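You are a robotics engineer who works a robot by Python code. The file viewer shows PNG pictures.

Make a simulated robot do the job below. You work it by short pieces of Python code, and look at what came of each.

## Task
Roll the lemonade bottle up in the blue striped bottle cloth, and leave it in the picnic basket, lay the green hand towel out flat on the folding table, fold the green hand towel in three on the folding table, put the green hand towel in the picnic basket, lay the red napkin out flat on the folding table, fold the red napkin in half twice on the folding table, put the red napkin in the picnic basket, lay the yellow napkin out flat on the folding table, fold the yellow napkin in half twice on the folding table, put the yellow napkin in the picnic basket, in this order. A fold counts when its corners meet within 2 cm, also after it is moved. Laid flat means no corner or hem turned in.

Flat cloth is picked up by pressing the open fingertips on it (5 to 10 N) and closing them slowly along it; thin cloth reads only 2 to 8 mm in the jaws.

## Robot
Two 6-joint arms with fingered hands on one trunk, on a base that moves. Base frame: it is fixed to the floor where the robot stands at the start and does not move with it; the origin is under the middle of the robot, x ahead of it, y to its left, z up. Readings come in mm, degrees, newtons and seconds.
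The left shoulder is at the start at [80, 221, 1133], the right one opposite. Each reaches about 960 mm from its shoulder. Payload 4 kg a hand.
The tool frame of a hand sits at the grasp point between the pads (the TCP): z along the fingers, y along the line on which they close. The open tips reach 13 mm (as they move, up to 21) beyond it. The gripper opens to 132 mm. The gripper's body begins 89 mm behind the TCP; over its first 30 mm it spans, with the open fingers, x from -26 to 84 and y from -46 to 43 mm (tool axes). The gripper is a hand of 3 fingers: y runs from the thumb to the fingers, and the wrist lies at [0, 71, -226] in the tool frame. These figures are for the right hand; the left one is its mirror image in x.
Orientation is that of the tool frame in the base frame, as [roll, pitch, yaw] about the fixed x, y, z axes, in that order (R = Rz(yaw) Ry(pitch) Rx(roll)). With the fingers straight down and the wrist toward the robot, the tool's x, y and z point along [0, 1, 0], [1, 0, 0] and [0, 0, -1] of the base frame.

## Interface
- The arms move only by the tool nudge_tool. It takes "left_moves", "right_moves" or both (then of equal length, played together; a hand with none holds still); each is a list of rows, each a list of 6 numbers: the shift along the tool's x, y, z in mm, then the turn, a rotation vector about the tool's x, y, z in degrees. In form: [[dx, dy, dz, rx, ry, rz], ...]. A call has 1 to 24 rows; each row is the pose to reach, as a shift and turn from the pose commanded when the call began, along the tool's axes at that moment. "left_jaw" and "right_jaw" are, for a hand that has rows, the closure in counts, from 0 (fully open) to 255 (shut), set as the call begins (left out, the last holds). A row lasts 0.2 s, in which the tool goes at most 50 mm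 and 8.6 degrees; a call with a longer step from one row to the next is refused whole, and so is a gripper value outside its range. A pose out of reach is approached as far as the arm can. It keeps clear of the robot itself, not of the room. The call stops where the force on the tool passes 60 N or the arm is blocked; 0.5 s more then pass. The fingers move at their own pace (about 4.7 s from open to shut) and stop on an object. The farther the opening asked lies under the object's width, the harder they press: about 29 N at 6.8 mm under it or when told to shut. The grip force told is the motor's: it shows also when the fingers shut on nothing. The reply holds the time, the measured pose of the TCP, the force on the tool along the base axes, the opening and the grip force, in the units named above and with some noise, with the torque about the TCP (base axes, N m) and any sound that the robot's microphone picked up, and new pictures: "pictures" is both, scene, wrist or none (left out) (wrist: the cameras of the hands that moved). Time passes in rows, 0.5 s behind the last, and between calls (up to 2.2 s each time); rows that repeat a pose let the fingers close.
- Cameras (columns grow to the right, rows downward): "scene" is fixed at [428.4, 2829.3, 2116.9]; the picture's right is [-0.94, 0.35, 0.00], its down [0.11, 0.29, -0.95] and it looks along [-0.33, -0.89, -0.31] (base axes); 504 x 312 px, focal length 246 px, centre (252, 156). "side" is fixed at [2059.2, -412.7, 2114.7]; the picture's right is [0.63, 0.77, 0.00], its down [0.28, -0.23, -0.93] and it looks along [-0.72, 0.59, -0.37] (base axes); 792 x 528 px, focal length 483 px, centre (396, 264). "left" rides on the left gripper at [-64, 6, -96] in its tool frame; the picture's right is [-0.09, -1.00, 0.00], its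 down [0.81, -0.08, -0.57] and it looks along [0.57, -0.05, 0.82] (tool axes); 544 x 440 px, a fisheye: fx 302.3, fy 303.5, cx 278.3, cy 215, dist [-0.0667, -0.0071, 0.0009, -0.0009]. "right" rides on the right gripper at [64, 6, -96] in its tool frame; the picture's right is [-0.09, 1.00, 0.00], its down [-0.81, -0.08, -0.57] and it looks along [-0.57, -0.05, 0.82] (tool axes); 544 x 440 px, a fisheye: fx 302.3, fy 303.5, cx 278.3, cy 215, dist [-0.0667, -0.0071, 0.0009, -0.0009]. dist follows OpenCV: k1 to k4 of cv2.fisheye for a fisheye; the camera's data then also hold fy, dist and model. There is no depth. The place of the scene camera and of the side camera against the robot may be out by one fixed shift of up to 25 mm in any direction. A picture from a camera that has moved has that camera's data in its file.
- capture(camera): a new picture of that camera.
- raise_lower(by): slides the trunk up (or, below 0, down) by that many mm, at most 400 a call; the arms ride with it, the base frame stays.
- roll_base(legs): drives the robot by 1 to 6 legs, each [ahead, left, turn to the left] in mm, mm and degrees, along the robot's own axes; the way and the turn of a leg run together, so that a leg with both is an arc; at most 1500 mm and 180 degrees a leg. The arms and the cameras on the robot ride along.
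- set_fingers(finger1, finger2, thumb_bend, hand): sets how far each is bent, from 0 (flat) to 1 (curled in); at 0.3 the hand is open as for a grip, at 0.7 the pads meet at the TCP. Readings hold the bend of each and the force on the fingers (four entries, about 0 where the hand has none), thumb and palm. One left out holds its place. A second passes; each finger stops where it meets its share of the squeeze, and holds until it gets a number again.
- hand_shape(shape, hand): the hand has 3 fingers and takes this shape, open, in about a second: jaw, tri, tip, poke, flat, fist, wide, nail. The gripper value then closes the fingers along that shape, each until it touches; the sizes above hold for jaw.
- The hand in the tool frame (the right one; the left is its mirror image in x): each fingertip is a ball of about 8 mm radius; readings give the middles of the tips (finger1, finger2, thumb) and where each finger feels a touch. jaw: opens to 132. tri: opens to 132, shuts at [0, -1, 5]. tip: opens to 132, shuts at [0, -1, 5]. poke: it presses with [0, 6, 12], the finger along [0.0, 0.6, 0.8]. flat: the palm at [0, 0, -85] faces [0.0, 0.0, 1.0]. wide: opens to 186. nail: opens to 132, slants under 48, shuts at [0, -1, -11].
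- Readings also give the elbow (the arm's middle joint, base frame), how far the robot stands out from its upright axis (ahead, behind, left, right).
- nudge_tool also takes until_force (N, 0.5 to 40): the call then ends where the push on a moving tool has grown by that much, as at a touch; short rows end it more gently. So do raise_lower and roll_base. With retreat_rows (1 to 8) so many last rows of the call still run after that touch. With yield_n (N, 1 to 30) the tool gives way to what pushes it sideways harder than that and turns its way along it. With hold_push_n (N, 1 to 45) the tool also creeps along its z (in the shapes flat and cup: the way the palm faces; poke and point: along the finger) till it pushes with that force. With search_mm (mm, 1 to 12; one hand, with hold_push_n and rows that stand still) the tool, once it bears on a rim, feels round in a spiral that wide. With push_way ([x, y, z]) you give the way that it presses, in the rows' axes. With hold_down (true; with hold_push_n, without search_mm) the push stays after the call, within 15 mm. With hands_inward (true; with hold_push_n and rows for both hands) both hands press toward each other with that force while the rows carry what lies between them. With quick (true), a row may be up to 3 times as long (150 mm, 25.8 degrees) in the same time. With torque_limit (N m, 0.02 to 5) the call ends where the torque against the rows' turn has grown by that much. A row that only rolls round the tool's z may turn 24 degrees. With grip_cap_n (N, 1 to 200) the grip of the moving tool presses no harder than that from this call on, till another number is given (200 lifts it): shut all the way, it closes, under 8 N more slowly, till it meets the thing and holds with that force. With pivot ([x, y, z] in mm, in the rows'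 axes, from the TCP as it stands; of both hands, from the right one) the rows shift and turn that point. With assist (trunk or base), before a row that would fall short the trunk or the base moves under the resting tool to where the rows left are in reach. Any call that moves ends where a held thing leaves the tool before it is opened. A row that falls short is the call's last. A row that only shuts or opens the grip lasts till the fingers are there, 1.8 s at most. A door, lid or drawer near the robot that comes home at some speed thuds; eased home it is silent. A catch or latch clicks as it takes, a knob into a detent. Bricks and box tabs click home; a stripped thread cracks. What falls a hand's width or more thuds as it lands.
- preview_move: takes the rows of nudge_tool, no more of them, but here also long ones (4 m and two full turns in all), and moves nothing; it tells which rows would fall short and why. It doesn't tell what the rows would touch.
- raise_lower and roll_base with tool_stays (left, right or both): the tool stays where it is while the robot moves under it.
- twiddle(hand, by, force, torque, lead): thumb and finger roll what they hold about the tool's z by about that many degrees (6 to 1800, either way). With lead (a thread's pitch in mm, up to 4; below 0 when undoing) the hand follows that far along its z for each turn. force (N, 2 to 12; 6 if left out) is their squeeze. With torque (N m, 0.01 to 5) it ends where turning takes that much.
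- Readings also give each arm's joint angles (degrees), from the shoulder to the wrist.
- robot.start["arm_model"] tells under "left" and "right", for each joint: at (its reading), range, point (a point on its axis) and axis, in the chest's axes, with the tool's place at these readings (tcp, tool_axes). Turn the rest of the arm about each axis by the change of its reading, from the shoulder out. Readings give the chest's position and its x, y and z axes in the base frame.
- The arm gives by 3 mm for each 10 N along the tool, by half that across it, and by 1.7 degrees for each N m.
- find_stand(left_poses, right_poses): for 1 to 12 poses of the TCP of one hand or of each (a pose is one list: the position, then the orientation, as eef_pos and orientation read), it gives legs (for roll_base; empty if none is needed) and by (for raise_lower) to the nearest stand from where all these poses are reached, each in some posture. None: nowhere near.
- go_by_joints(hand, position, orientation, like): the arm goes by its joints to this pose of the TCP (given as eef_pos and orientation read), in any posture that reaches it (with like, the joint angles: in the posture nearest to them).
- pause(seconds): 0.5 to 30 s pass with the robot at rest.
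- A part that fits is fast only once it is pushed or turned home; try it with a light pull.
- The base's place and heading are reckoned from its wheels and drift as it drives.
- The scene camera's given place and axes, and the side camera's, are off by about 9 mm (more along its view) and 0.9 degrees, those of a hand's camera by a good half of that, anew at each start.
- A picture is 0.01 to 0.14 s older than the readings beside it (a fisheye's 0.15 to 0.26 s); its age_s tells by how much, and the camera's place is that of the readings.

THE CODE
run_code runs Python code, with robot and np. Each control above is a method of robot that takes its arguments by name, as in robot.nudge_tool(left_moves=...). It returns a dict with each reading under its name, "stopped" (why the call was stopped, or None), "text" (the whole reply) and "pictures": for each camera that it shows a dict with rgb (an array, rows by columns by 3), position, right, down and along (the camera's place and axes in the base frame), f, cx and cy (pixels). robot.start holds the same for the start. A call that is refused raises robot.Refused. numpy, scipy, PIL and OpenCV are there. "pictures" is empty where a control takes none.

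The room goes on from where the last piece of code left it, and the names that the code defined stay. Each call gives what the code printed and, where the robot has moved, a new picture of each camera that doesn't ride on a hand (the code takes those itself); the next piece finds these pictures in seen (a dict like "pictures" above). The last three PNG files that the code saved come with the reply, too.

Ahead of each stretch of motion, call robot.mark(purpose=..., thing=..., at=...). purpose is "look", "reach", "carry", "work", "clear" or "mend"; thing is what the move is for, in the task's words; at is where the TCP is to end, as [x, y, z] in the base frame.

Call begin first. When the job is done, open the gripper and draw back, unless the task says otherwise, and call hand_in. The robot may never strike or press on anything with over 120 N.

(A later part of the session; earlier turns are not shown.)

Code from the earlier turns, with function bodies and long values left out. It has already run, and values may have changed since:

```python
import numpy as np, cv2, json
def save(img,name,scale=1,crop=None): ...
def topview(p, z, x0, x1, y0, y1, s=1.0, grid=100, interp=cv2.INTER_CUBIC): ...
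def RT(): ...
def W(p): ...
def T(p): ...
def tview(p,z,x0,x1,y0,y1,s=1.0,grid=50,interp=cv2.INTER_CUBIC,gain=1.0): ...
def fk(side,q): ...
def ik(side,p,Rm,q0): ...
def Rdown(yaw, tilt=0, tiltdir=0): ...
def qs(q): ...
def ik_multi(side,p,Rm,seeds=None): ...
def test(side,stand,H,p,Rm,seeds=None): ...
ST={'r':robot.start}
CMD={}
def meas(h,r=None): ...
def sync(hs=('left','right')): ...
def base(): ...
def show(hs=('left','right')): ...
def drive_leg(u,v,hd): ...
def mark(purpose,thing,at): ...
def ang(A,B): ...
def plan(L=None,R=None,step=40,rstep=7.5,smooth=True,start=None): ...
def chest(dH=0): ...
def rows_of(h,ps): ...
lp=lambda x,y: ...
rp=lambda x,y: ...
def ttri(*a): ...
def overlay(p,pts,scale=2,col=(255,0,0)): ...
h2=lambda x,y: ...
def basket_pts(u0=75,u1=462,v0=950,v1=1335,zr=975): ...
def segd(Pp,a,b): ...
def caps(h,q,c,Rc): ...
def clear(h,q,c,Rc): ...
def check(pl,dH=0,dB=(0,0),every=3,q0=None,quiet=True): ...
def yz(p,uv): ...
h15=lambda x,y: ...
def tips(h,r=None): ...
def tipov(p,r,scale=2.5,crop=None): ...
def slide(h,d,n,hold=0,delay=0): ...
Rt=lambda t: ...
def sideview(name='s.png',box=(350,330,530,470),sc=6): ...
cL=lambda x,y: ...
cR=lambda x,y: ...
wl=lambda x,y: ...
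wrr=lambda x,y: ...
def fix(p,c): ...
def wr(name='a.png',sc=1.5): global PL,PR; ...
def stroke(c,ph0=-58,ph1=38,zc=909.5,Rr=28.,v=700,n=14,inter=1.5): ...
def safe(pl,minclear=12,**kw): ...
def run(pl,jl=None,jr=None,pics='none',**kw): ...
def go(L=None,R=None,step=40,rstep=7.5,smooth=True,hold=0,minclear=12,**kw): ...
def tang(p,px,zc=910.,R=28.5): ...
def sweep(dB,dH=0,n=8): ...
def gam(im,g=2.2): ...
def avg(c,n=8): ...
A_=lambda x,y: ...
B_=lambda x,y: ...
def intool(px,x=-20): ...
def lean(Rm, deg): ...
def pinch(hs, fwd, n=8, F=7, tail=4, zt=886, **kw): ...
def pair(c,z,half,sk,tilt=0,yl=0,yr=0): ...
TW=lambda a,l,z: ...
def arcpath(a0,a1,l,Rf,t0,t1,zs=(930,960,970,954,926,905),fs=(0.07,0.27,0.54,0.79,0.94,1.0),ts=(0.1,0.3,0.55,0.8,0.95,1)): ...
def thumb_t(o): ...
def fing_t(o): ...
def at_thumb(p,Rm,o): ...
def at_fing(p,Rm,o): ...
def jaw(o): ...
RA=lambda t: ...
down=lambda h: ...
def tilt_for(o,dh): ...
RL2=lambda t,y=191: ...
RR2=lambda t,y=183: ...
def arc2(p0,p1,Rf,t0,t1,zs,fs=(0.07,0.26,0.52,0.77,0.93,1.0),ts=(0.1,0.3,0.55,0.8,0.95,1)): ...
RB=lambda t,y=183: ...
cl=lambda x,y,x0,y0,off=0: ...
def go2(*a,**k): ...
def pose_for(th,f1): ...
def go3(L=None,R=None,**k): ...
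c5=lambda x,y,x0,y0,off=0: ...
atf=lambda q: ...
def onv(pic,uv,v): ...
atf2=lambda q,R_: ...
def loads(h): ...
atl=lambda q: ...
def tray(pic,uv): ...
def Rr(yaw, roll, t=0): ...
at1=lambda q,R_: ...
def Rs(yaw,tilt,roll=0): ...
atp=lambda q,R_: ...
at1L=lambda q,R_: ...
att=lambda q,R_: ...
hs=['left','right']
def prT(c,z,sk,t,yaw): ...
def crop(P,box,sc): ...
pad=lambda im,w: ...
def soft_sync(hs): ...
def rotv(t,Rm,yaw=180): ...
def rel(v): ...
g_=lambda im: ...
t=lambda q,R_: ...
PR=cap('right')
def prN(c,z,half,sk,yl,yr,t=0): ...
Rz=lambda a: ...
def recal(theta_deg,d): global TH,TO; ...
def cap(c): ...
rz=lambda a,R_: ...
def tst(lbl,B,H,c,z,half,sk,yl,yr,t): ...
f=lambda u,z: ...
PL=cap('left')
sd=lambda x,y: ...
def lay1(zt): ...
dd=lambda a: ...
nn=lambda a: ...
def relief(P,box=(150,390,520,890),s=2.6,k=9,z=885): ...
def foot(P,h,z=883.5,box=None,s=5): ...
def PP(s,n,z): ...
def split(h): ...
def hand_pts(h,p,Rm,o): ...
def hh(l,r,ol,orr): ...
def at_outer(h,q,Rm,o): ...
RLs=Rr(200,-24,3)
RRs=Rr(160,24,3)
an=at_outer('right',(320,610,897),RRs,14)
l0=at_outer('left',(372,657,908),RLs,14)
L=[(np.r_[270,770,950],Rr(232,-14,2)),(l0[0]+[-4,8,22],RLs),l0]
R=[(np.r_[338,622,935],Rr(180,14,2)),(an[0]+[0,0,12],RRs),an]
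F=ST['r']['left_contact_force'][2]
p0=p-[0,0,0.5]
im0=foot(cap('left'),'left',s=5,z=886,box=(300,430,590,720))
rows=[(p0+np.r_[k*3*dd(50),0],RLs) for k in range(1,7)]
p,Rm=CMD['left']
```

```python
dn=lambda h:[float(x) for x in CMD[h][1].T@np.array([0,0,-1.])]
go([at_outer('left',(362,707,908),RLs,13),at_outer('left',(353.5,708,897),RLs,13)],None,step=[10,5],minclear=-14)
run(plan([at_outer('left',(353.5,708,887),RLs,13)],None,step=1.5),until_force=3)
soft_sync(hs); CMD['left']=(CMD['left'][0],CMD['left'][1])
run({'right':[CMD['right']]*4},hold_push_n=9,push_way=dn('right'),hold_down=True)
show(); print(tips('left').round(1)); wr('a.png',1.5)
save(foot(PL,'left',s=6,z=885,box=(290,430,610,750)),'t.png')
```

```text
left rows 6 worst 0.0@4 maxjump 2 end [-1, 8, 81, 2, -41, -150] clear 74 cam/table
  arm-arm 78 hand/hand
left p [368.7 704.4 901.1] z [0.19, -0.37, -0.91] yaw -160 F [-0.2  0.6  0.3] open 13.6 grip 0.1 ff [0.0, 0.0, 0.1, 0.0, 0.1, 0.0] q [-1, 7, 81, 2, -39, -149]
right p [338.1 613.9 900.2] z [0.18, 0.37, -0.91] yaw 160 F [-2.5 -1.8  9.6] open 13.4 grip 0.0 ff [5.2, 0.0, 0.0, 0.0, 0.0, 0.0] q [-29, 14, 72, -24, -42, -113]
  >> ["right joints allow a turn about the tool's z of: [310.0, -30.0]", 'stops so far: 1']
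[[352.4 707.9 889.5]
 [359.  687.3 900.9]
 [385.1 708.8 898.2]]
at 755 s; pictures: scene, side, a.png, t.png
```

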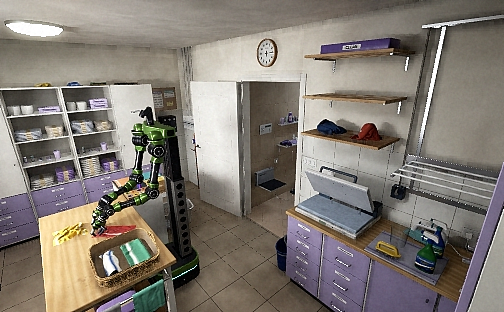

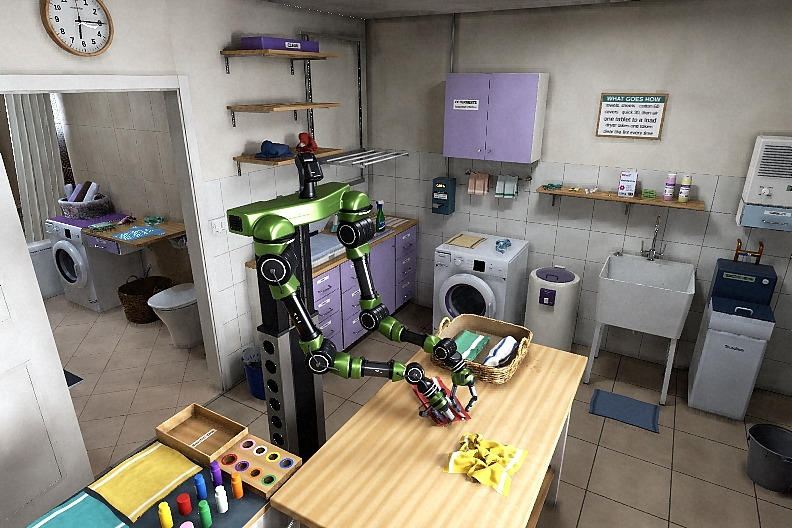

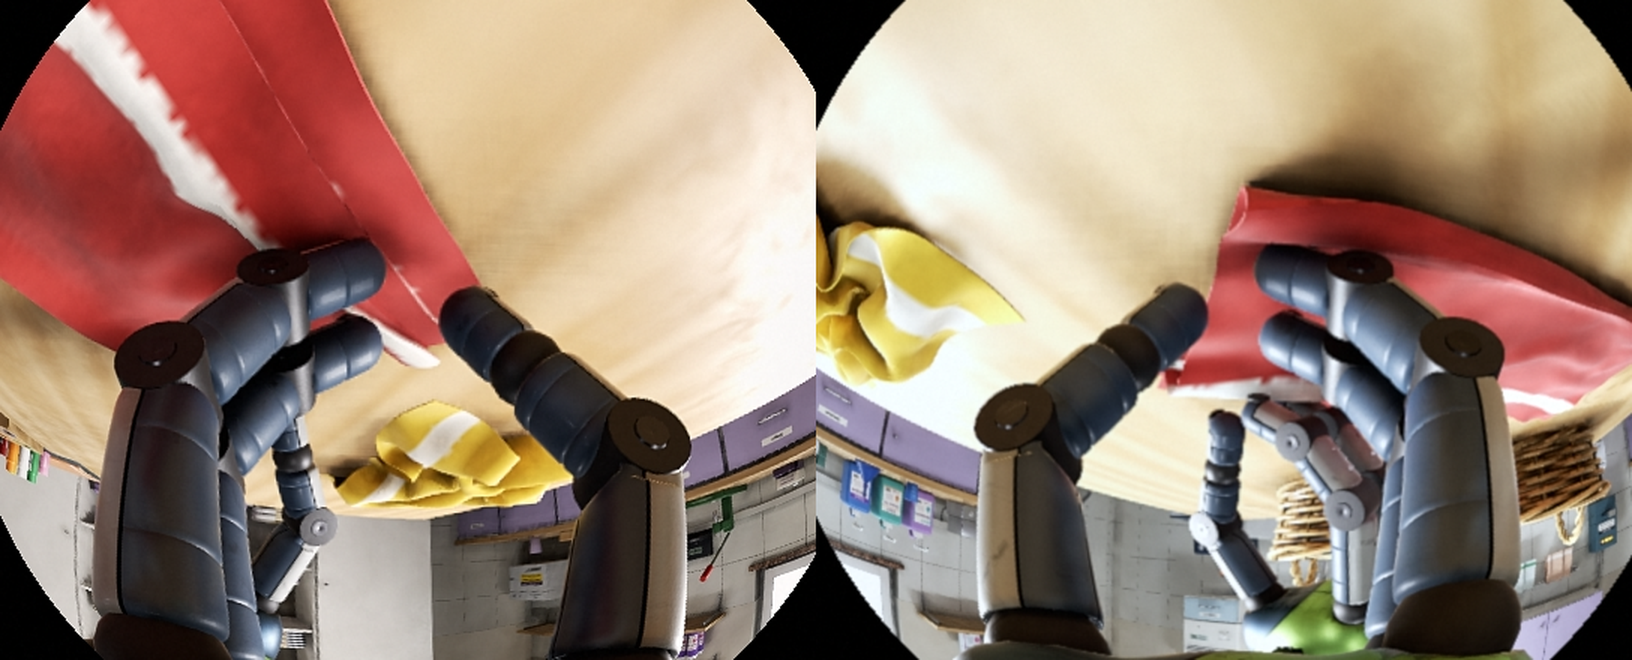

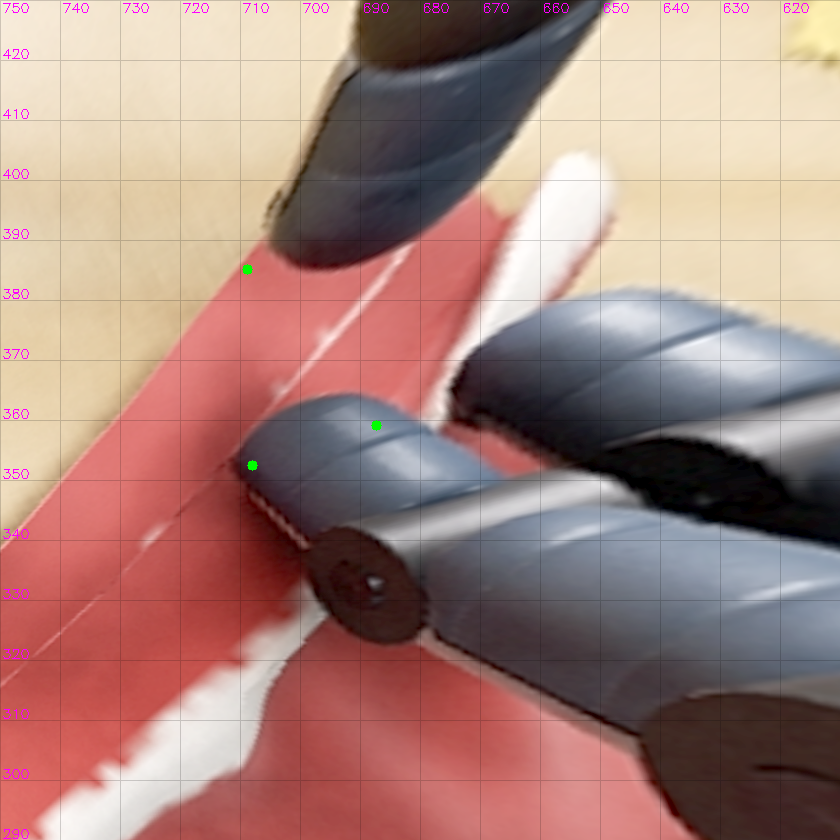

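```python
p,Rm=meas('left'); CMD['left']=(p,CMD['left'][1]); p0=p-[0,0,0.5]
rows=[(p0,RLs)]*2+[(p0+np.r_[k*2.5*dd(45),0],RLs) for k in range(1,8)]
run({'left':rows+[rows[-1]]},hold_push_n=2.5,push_way=dn('left'))
show(); print(tips('left').round(1)); wr('a.png',1.5)
save(foot(PL,'left',s=6,z=885,box=(290,430,610,750)),'t.png')
```

```text
left p [380.8 716.8 900. ] z [0.18, -0.36, -0.91] yaw -160 F [0.1 0.2 1.2] open 13.7 grip 0.0 ff [0.0, 0.0, 0.0, 0.1, 0.1, 0.0] q [1, 10, 78, 4, -39, -153]
right p [338.2 613.6 901. ] z [0.18, 0.37, -0.91] yaw 160 F [-1.  -2.6  8. ] open 12.7 grip 0.1 ff [4.7, 0.1, 0.1, 0.1, 0.1, 0.0] q [-29, 14, 72, -24, -43, -113]
  >> ["left joints allow a turn about the tool's z of: [10.0, -340.0]", 'stops so far: 1']
[[364.5 720.5 888.5]
 [371.1 699.8 899.8]
 [397.3 721.1 897.1]]
at 758 s; pictures: scene, side, a.png, t.png
```

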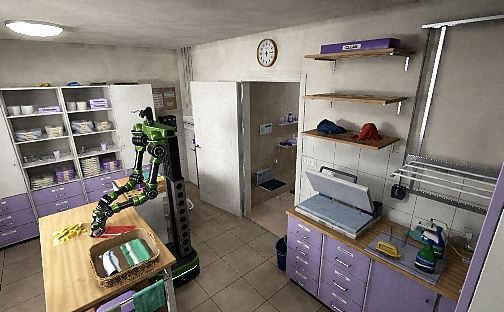

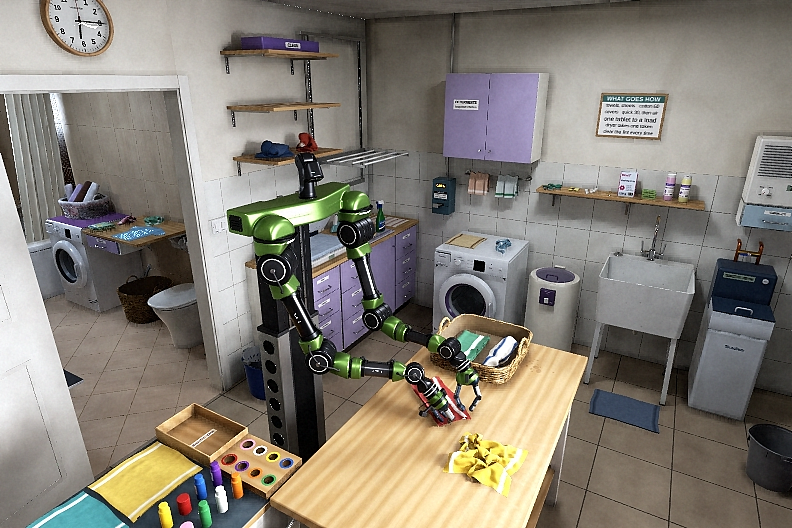

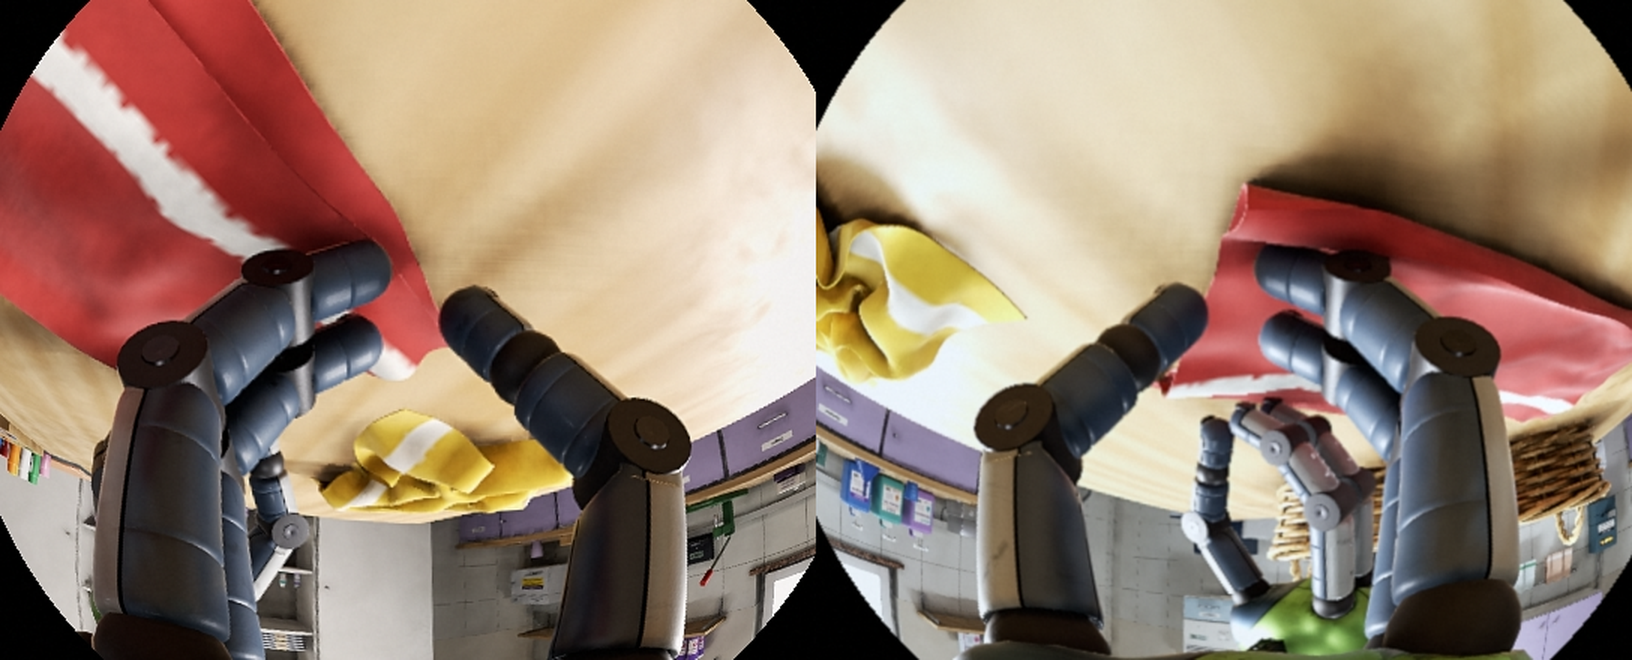

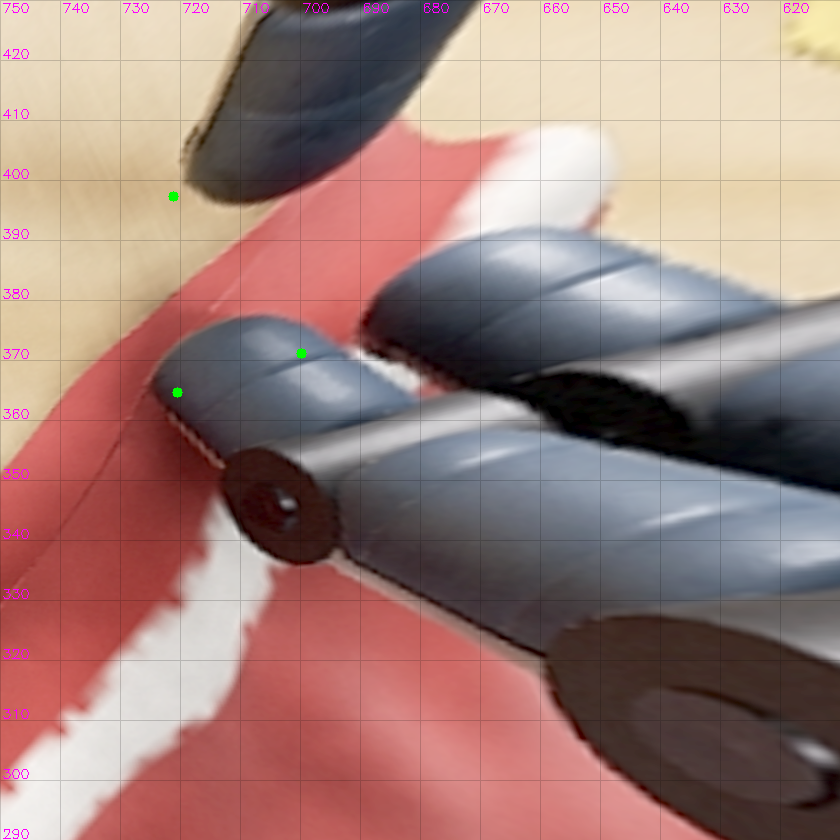

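```python
p,Rm=meas('left'); CMD['left']=(p,CMD['left'][1]); p0=p-[0,0,0.5]
rows=[(p0+np.r_[k*2.4*dd(42),0],RLs) for k in range(1,4)]
run({'left':rows+[rows[-1]]},hold_push_n=2.5,push_way=dn('left')); sync(['left'])
p,Rm=CMD['left']; go([(p+[0,0,6],RLs),(p+[-12,6,36],RLs)],None,step=[4,10],minclear=-14)
show(); wr('a.png',1.5)
save(foot(PL,'left',s=5,z=885,box=(270,440,610,780)),'t.png')
```

```text
left rows 5 worst 0.0@0 maxjump 3 end [2, 8, 86, 5, -46, -154] clear 71 cam/table
  arm-arm 102 hand/hand
left p [374.7 727.8 934.7] z [0.18, -0.37, -0.91] yaw -160 F [ 0.1  0.3 -0.4] open 13.8 grip 0.1 ff [0.0, 0.0, 0.1, 0.1, 0.1, 0.0] q [2, 8, 86, 5, -46, -154]
right p [338.7 613.4 900.9] z [0.18, 0.37, -0.91] yaw 160 F [-0.3 -1.9  9.1] open 13.1 grip 0.1 ff [5.0, 0.1, 0.1, 0.0, 0.0, 0.0] q [-29, 14, 72, -24, -42, -113]
  >> ["left joints allow a turn about the tool's z of: [10.0, -340.0]", 'stops so far: 1']
at 762 s; pictures: scene, side, a.png, t.png
```

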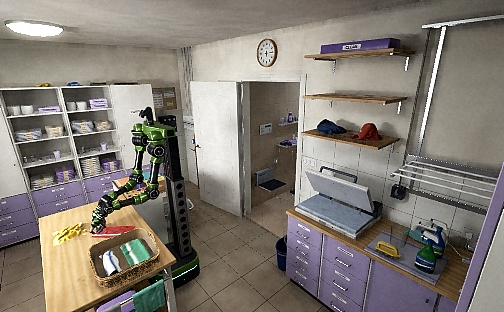

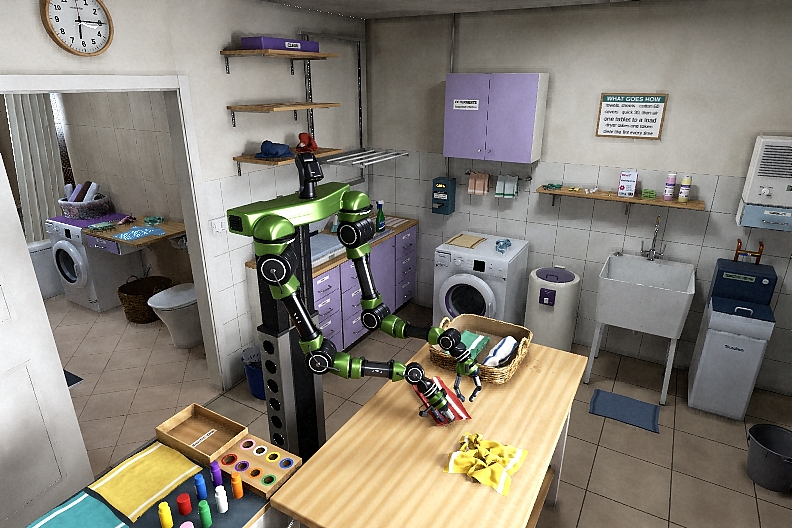

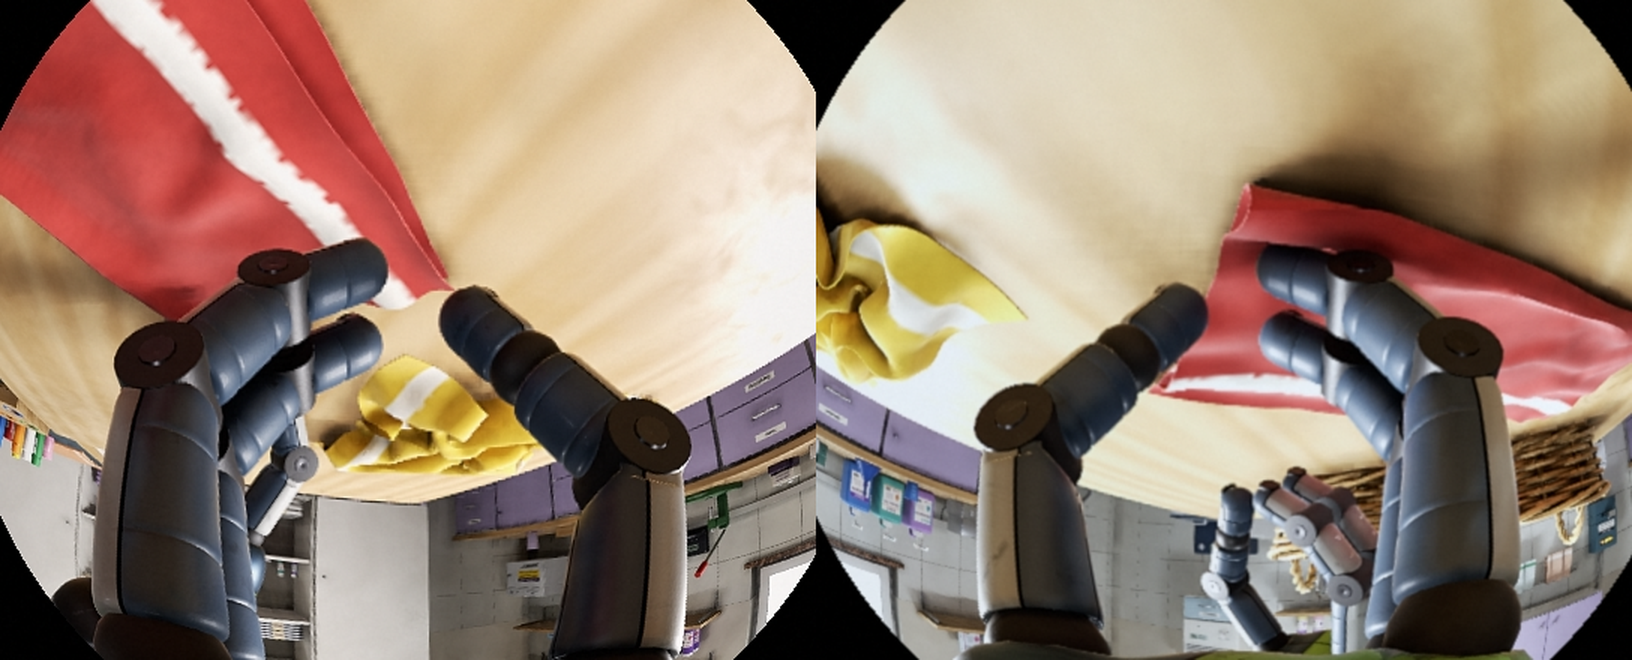

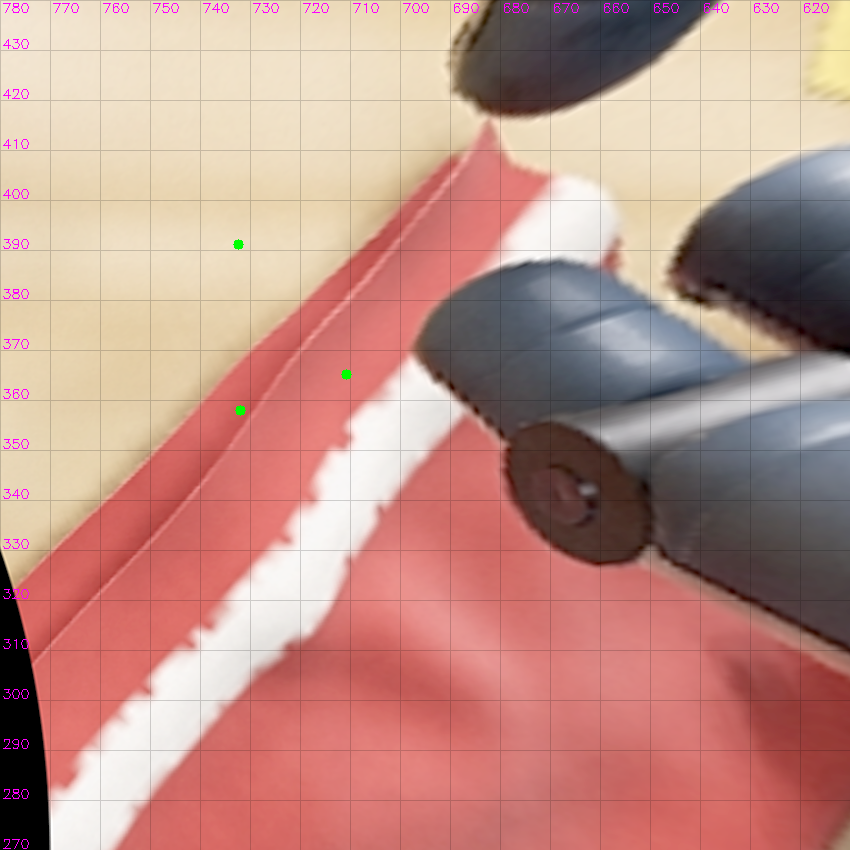

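```python
def SP(u,z,t,v0,half=54,ro=8):
    return (np.array([u,v0+half,z],float),rotv(t,Rr(180,-ro))),(np.array([u,v0-half,z],float),rotv(t,Rr(180,ro)))
print(base())
for h in hs: print(h,[j['range'] for j in robot.start['arm_model'][h]['joints']] if 'joints' in robot.start['arm_model'][h] else robot.start['arm_model'][h].keys())
for bu in(-257,-330,-390):
  for H in(1450,1520,1580):
    print('B',bu,'H',H)
    for u,z,t in((-25,865,40),(-6,890,40),(120,1015,5),(250,896,-25)):
        l,r=SP(u,z,t,600); print('  ',(u,z,t),'L',test('left',(bu,600),H,*l))
```

```text
(np.float64(-257.2228493571211), np.float64(565.4435375506221), np.float64(-2.280000000000001))
left dict_keys(['at', 'range', 'point', 'axis', 'slides', 'tcp', 'tool_axes'])
right dict_keys(['at', 'range', 'point', 'axis', 'slides', 'tcp', 'tool_axes'])
B -257 H 1450
   (-25, 865, 40) L [-107, -34, 109, -77, -98, -67] e=3 elbow=[-127.  991. 1117.]
   (-6, 890, 40) L [-101, -36, 114, -80, -92, -71] e=0 elbow=[-144. 1007. 1124.]
   (120, 1015, 5) L [-33, -15, 138, -17, -80, -148] e=0 elbow=[-228.  853. 1078.]
   (250, 896, -25) L [-16, 15, 86, 2, -85, -159] e=0 elbow=[ -48.  783. 1099.]
B -257 H 1520
   (-25, 865, 40) L [-107, -29, 93, -76, -95, -57] e=3 elbow=[-135.  963. 1174.]
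   (-6, 890, 40) L [-101, -32, 99, -79, -90, -61] e=0 elbow=[-148.  982. 1181.]
   (120, 1015, 5) L [-33, -19, 128, -19, -68, -144] e=0 elbow=[-251.  868. 1153.]
   (250, 896, -25) L [-16, 16, 74, 2, -73, -159] e=0 elbow=[ -47.  782. 1169.]
B -257 H 1580
   (-25, 865, 40) L [72, -50, 78, -84, 76, -146] e=0 elbow=[-262.  569. 1312.]
   (-6, 890, 40) L [-101, -26, 85, -79, -89, -52] e=0 elbow=[-154.  952. 1227.]
   (120, 1015, 5) L [-33, -20, 119, -20, -58, -140] e=0 elbow=[-258.  873. 1215.]
   (250, 896, -25) L [-16, 18, 60, 2, -62, -160] e=0 elbow=[ -33.  778. 1235.]
B -330 H 1450
   (-25, 865, 40) L [-78, -34, 109, -85, -70, -71] e=0 elbow=[-289.  998. 1119.]
   (-6, 890, 40) L [-71, -35, 113, -85, -63, -76] e=0 elbow=[-312.  995. 1121.]
   (120, 1015, 5) L [-26, -5, 128, -12, -80, -154] e=0 elbow=[-245.  818. 1073.]
   (250, 896, -25) L [-14, 27, 68, 2, -79, -161] e=0 elbow=[ -53.  771. 1134.]
B -330 H 1520
   (-25, 865, 40) L [-78, -30, 93, -89, -70, -59] e=0 elbow=[-283.  970. 1175.]
   (-6, 890, 40) L [-71, -31, 99, -90, -63, -64] e=0 elbow=[-304.  972. 1178.]
   (120, 1015, 5) L [-26, -9, 120, -13, -67, -151] e=0 elbow=[-270.  830. 1144.]
   (250, 896, -25) L [-14, 29, 53, 2, -66, -162] e=0 elbow=[ -43.  768. 1211.]
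B -330 H 1580
   (-25, 865, 40) L [-78, -24, 78, 88, 70, 131] e=0 elbow=[-275.  935. 1222.]
   (-6, 890, 40) L [-71, -26, 84, 85, 63, 126] e=0 elbow=[-294.  943. 1226.]
   (120, 1015, 5) L [-26, -10, 111, -14, -57, -149] e=0 elbow=[-279.  834. 1204.]
   (250, 896, -25) L [-14, 36, 31, 3, -50, -163] e=0 elbow=[  -9.  759. 1299.]
B -390 H 1450
   (-25, 865, 40) L [-57, -31, 107, -89, -50, -74] e=0 elbow=[-399.  956. 1109.]
   (-6, 890, 40) L [-52, -31, 111, -85, -45, -80] e=0 elbow=[-410.  945. 1108.]
   (120, 1015, 5) L [-22, 3, 119, -10, -78, -158] e=0 elbow=[-256.  799. 1078.]
   (250, 896, -25) L [-13, 40, 47, 3, -70, -163] e=0 elbow=[ -50.  761. 1186.]
B -390 H 1520
   (-25, 865, 40) L [-57, -26, 92, -98, -50, -60] e=0 elbow=[-384.  933. 1167.]
   (-6, 890, 40) L [-52, -27, 97, -96, -45, -65] e=0 elbow=[-395.  927. 1168.]
   (120, 1015, 5) L [-22, -1, 111, -10, -66, -155] e=0 elbow=[-279.  808. 1145.]
   (250, 896, -25) L [-13, 51, 12, 4, -47, -165] e=2 elbow=[  -4.  751. 1316.]
B -390 H 1580
   (-25, 865, 40) L [-57, -21, 76, 74, 52, 133] e=0 elbow=[-365.  903. 1216.]
   (-6, 890, 40) L [-52, -22, 82, 74, 47, 128] e=0 elbow=[-377.  904. 1218.]
   (120, 1015, 5) L [-22, -2, 103, -11, -57, -153] e=0 elbow=[-289.  812. 1204.]
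   (250, 896, -25) L [-13, 47, 12, 3, -40, -164] e=30 elbow=[ -20.  754. 1353.]
at 762 s; pictures: none, as the robot has not moved
```

```python
sync(['right']); pR,RR_=CMD['right']; pL,RL_=CMD['left']
st=np.r_[191,771.5,902]; Rst=RB(-0.6,229)
L=[(pL+[-30,8,8],Rr(205,-20,2)),(np.r_[270,760,945],Rr(220,-6,0)),(st+[6,0,26],Rst),(st,Rst)]
R=[(pR+[-2,-6,22],RR_),(np.r_[270,530,960],Rr(166,16,4)),(np.r_[200,460,975],Rr(172,10,6)),(np.r_[170,440,975],Rr(174,8,8))]
en=np.r_[53,640,895]; Ren=RB(-0.6,270)
pl=plan(L,R,step=[14,32,30,12]); q=check(pl)
check(plan([(en,Ren)],[R[-1]],step=15,start={'left':(st,Rst),'right':R[-1]}),q0=q)
mark('reach','red napkin',st)
run(safe(pl,-14),jl=jaw(100),jr=jaw(44))
run(plan([(st-[0,0,14],Rst)],None,step=2),until_force=3); soft_sync(['left'])
show(); print(tips('left').round(1)); wr('a.png',1.5)
S=cap('side'); S['rgb']=avg('side',8)
save(np.hstack([g_(tview(PL,884,-20,440,560,920,s=1.8)),g_(tview(S,884,-20,440,560,920,s=1.8))]),'t.png')
```

```text
left rows 13 worst 0.0@2 maxjump 7 end [-10, -9, 103, -35, -75, -116] clear 87 hand/table
right rows 13 worst 0.0@3 maxjump 7 end [-19, -18, 120, -13, -55, -152] clear 76 cam/table
  arm-arm 101 fore/fore
left rows 13 worst 13.1@12 maxjump 5 end [-41, -12, 104, -31, -115, -55] clear 73 hand/table
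right rows 13 worst 0.0@0 maxjump 0 end [-19, -18, 120, -13, -55, -152] clear 158 hand/table
  arm-arm 57 fore/fore
left rows 13 worst 0.0@2 maxjump 7 end [-10, -9, 103, -35, -75, -116] clear 87 hand/table
right rows 13 worst 0.0@3 maxjump 7 end [-19, -18, 120, -13, -55, -152] clear 76 cam/table
  arm-arm 101 fore/fore
STOPPED stopped in row 6 (left hand): the force on the tool changed by as much as was asked; the commanded pose now lies on the row's line, as far along as the tool got
left p [191.7 770.9 894.5] z [-0.01, -0.01, -1.0] yaw -131 F [-0.6 -0.2  1.2] open 101.5 grip 0.0 ff [0.1, 0.1, 0.1, 0.0, 0.0, 0.0] q [-10, -10, 102, -35, -74, -115]
right p [168.5 440.4 969.7] z [0.15, 0.12, -0.98] yaw 174 F [ 0.7 -0.4 -1.1] open 44.0 grip 0.1 ff [0.0, 0.1, 0.0, 0.1, 0.0, 0.1] q [-19, -19, 120, -14, -54, -151]
  >> ["left joints allow a turn about the tool's z of: [40.0, -60.0]", 'stops so far: 1', "stopped in row 6 (left hand): the force on the tool changed by as much as was asked; the commanded pose now lies on the row's line, as far along as the tool got"]
[[144.6 734.7 889.3]
 [163.3 720.  888.4]
 [230.8 815.9 889.7]]
at 767 s; pictures: scene, side, a.png, t.png
```

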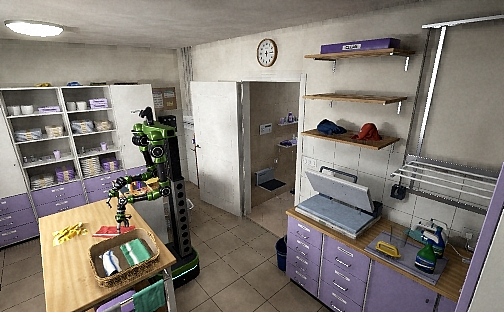

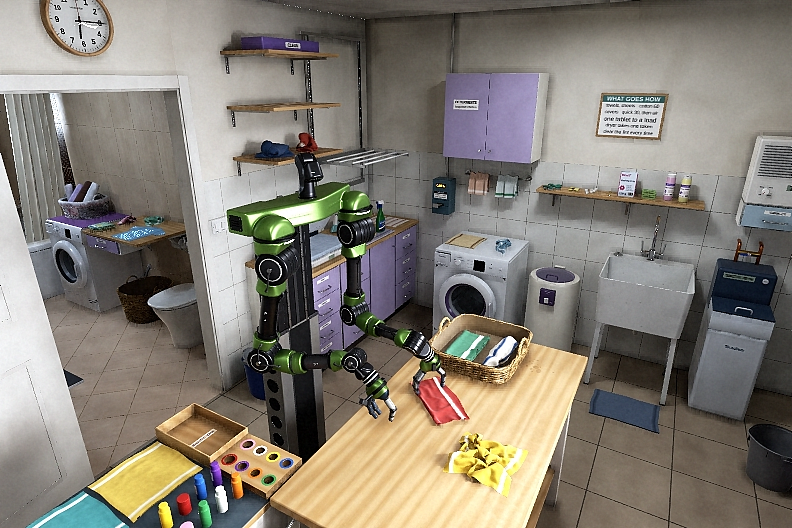

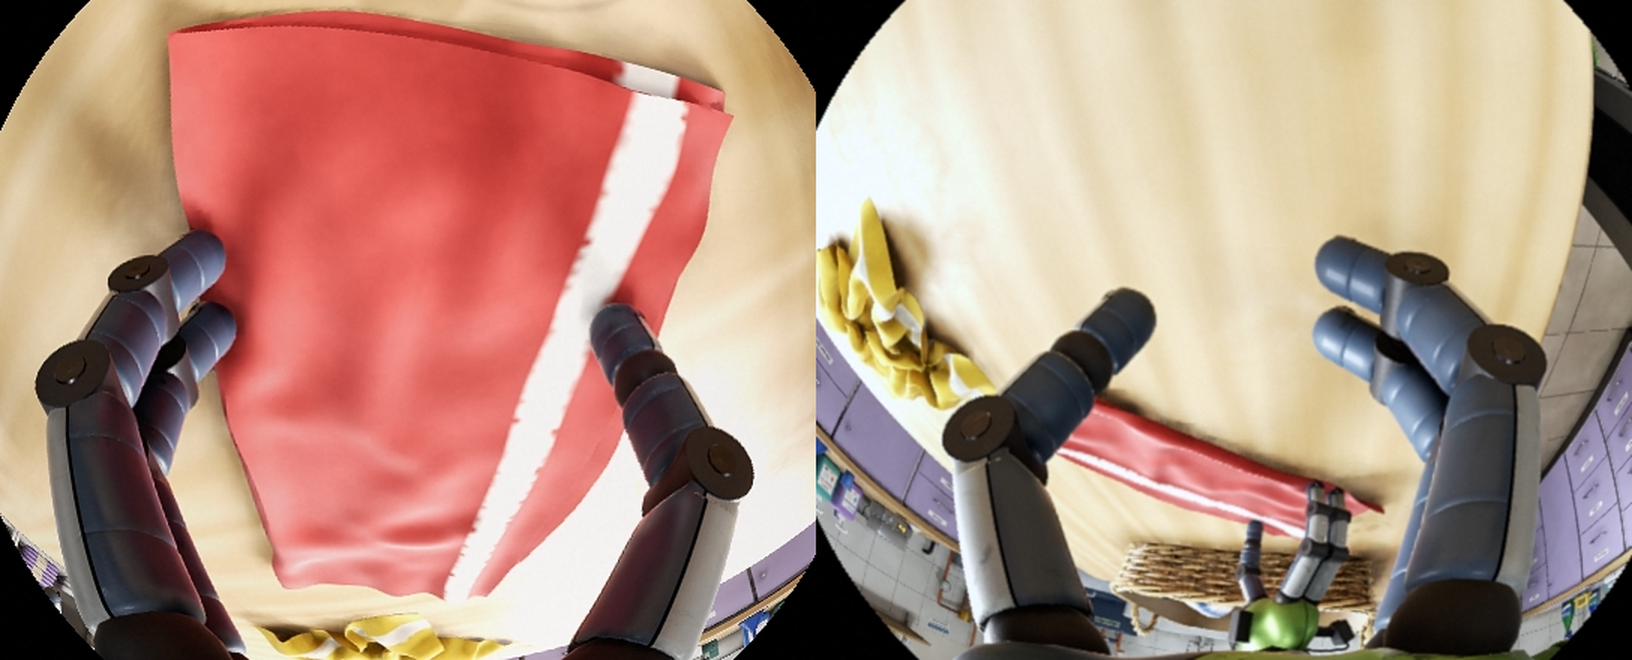

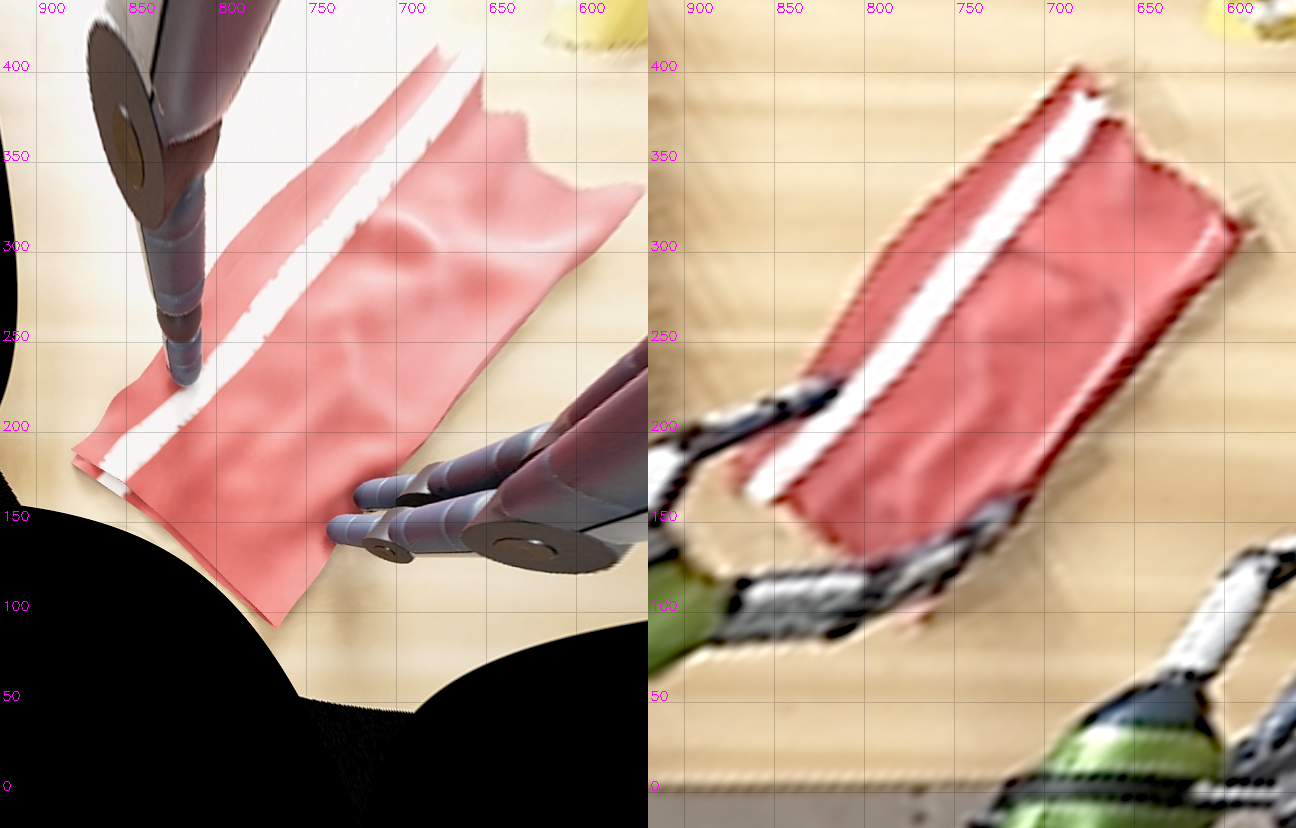

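```python
z0=CMD['left'][0][2]
for v0 in(700,725,750):
    print(v0); check(plan([(np.r_[53,v0,z0],RB(-0.6,269))],None,step=15))
```

```text
700
left rows 11 worst 0.0@4 maxjump 5 end [-33, -17, 109, -35, -112, -63] clear 79 hand/table
  arm-arm 100 fore/fore
725
left rows 10 worst 0.0@9 maxjump 5 end [-28, -19, 110, -36, -109, -67] clear 79 hand/table
  arm-arm 125 fore/fore
750
left rows 10 worst 0.0@3 maxjump 5 end [-23, -21, 111, -37, -105, -71] clear 79 hand/table
  arm-arm 149 fore/fore
at 767 s; pictures: none, as the robot has not moved
```

```python
p,Rm=CMD['left']; en=np.r_[52,715,p[2]]
mark('carry','red napkin',en)
pl=plan([(np.r_[125,735,p[2]],RB(-0.6,254)),(np.r_[78,719,p[2]],RB(-0.6,267)),(en,RB(-0.6,269))],None,step=12,rstep=4)
pl['left']=[CMD['left']]*3+pl['left']
run(safe(pl,-14),hold_push_n=5)
show(); wr('a.png',1.5)
S=cap('side'); S['rgb']=avg('side',8)
save(np.hstack([g_(tview(PL,884,-60,340,560,860,s=2.2)),g_(tview(S,884,-60,340,560,860,s=2.2))]),'t.png')
```

```text
left rows 16 worst 0.0@7 maxjump 5 end [-30, -19, 110, -35, -110, -65] clear 79 hand/table
  arm-arm 115 fore/fore
left p [ 52.5 714.8 894.8] z [-0.0, -0.01, -1.0] yaw -91 F [ 1.2 -0.1  4.4] open 81.1 grip 1.0 ff [0.1, 0.0, 0.0, 0.1, 0.0, 0.0] q [-30, -19, 110, -36, -110, -65]
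right p [168.  440.3 970.1] z [0.16, 0.12, -0.98] yaw 174 F [ 0.4 -0.1 -0.8] open 44.0 grip 0.1 ff [0.0, 0.0, 0.0, 0.0, 0.0, 0.1] q [-19, -19, 120, -14, -54, -151]
  >> ["left joints allow a turn about the tool's z of: [100.0, -10.0]", 'stops so far: 1']
at 771 s; pictures: scene, side, a.png, t.png
```

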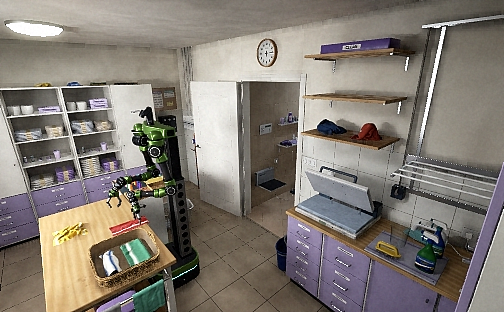

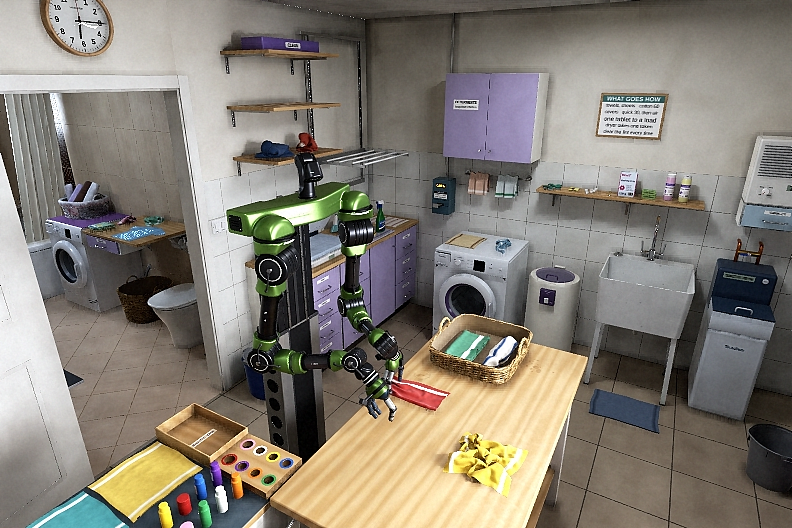

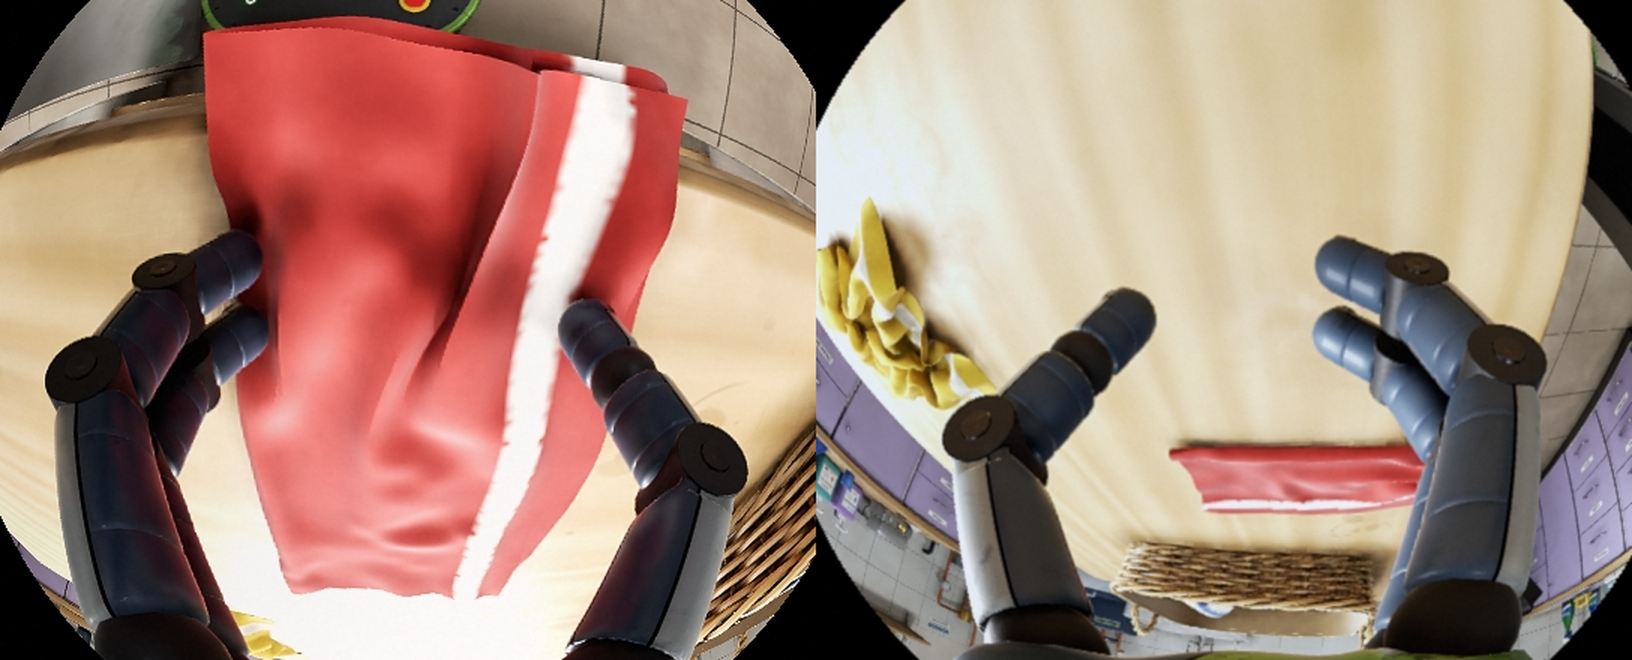

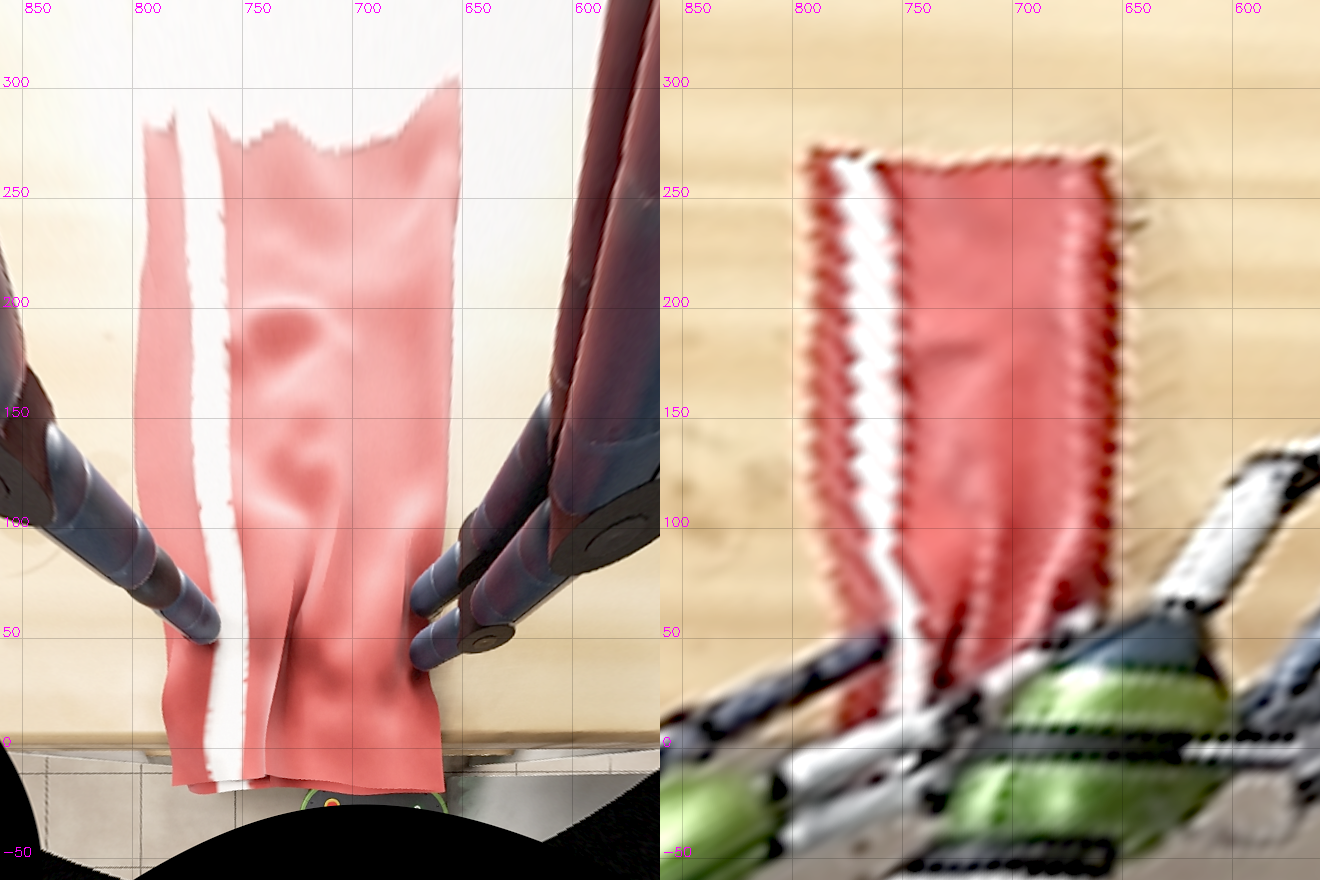

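```python
p,Rm=meas('left'); Rm=CMD['left'][1]; CMD['left']=(p-[0,0,1.3],Rm)
run({'left':[(p-[0,0,0.35],Rm)]*2})
show(['left'])
run({'left':[CMD['left']]*6},jl=jaw(103))
show(['left']); wr('a.png',1.5)
save(g_(tview(PL,884,-60,340,560,860,s=2.2)),'t.png')
```

```text
left p [ 52.5 714.7 894.8] z [-0.0, -0.01, -1.0] yaw -91 F [ 1.5 -0.1  4.5] open 81.1 grip 0.7 ff [0.0, 0.0, 0.1, 0.0, 0.1, 0.1] q [-30, -19, 110, -35, -110, -65]
  >> ["left joints allow a turn about the tool's z of: [100.0, -10.0]", 'stops so far: 1']
left p [ 52.4 714.6 895.2] z [-0.0, -0.01, -1.0] yaw -91 F [0.4 0.5 0.4] open 103.0 grip 0.1 ff [0.0, 0.0, 0.1, 0.0, 0.0, 0.1] q [-30, -19, 110, -35, -111, -65]
  >> ["left joints allow a turn about the tool's z of: [100.0, -10.0]", 'stops so far: 1']
at 774 s; pictures: scene, side, a.png, t.png
```

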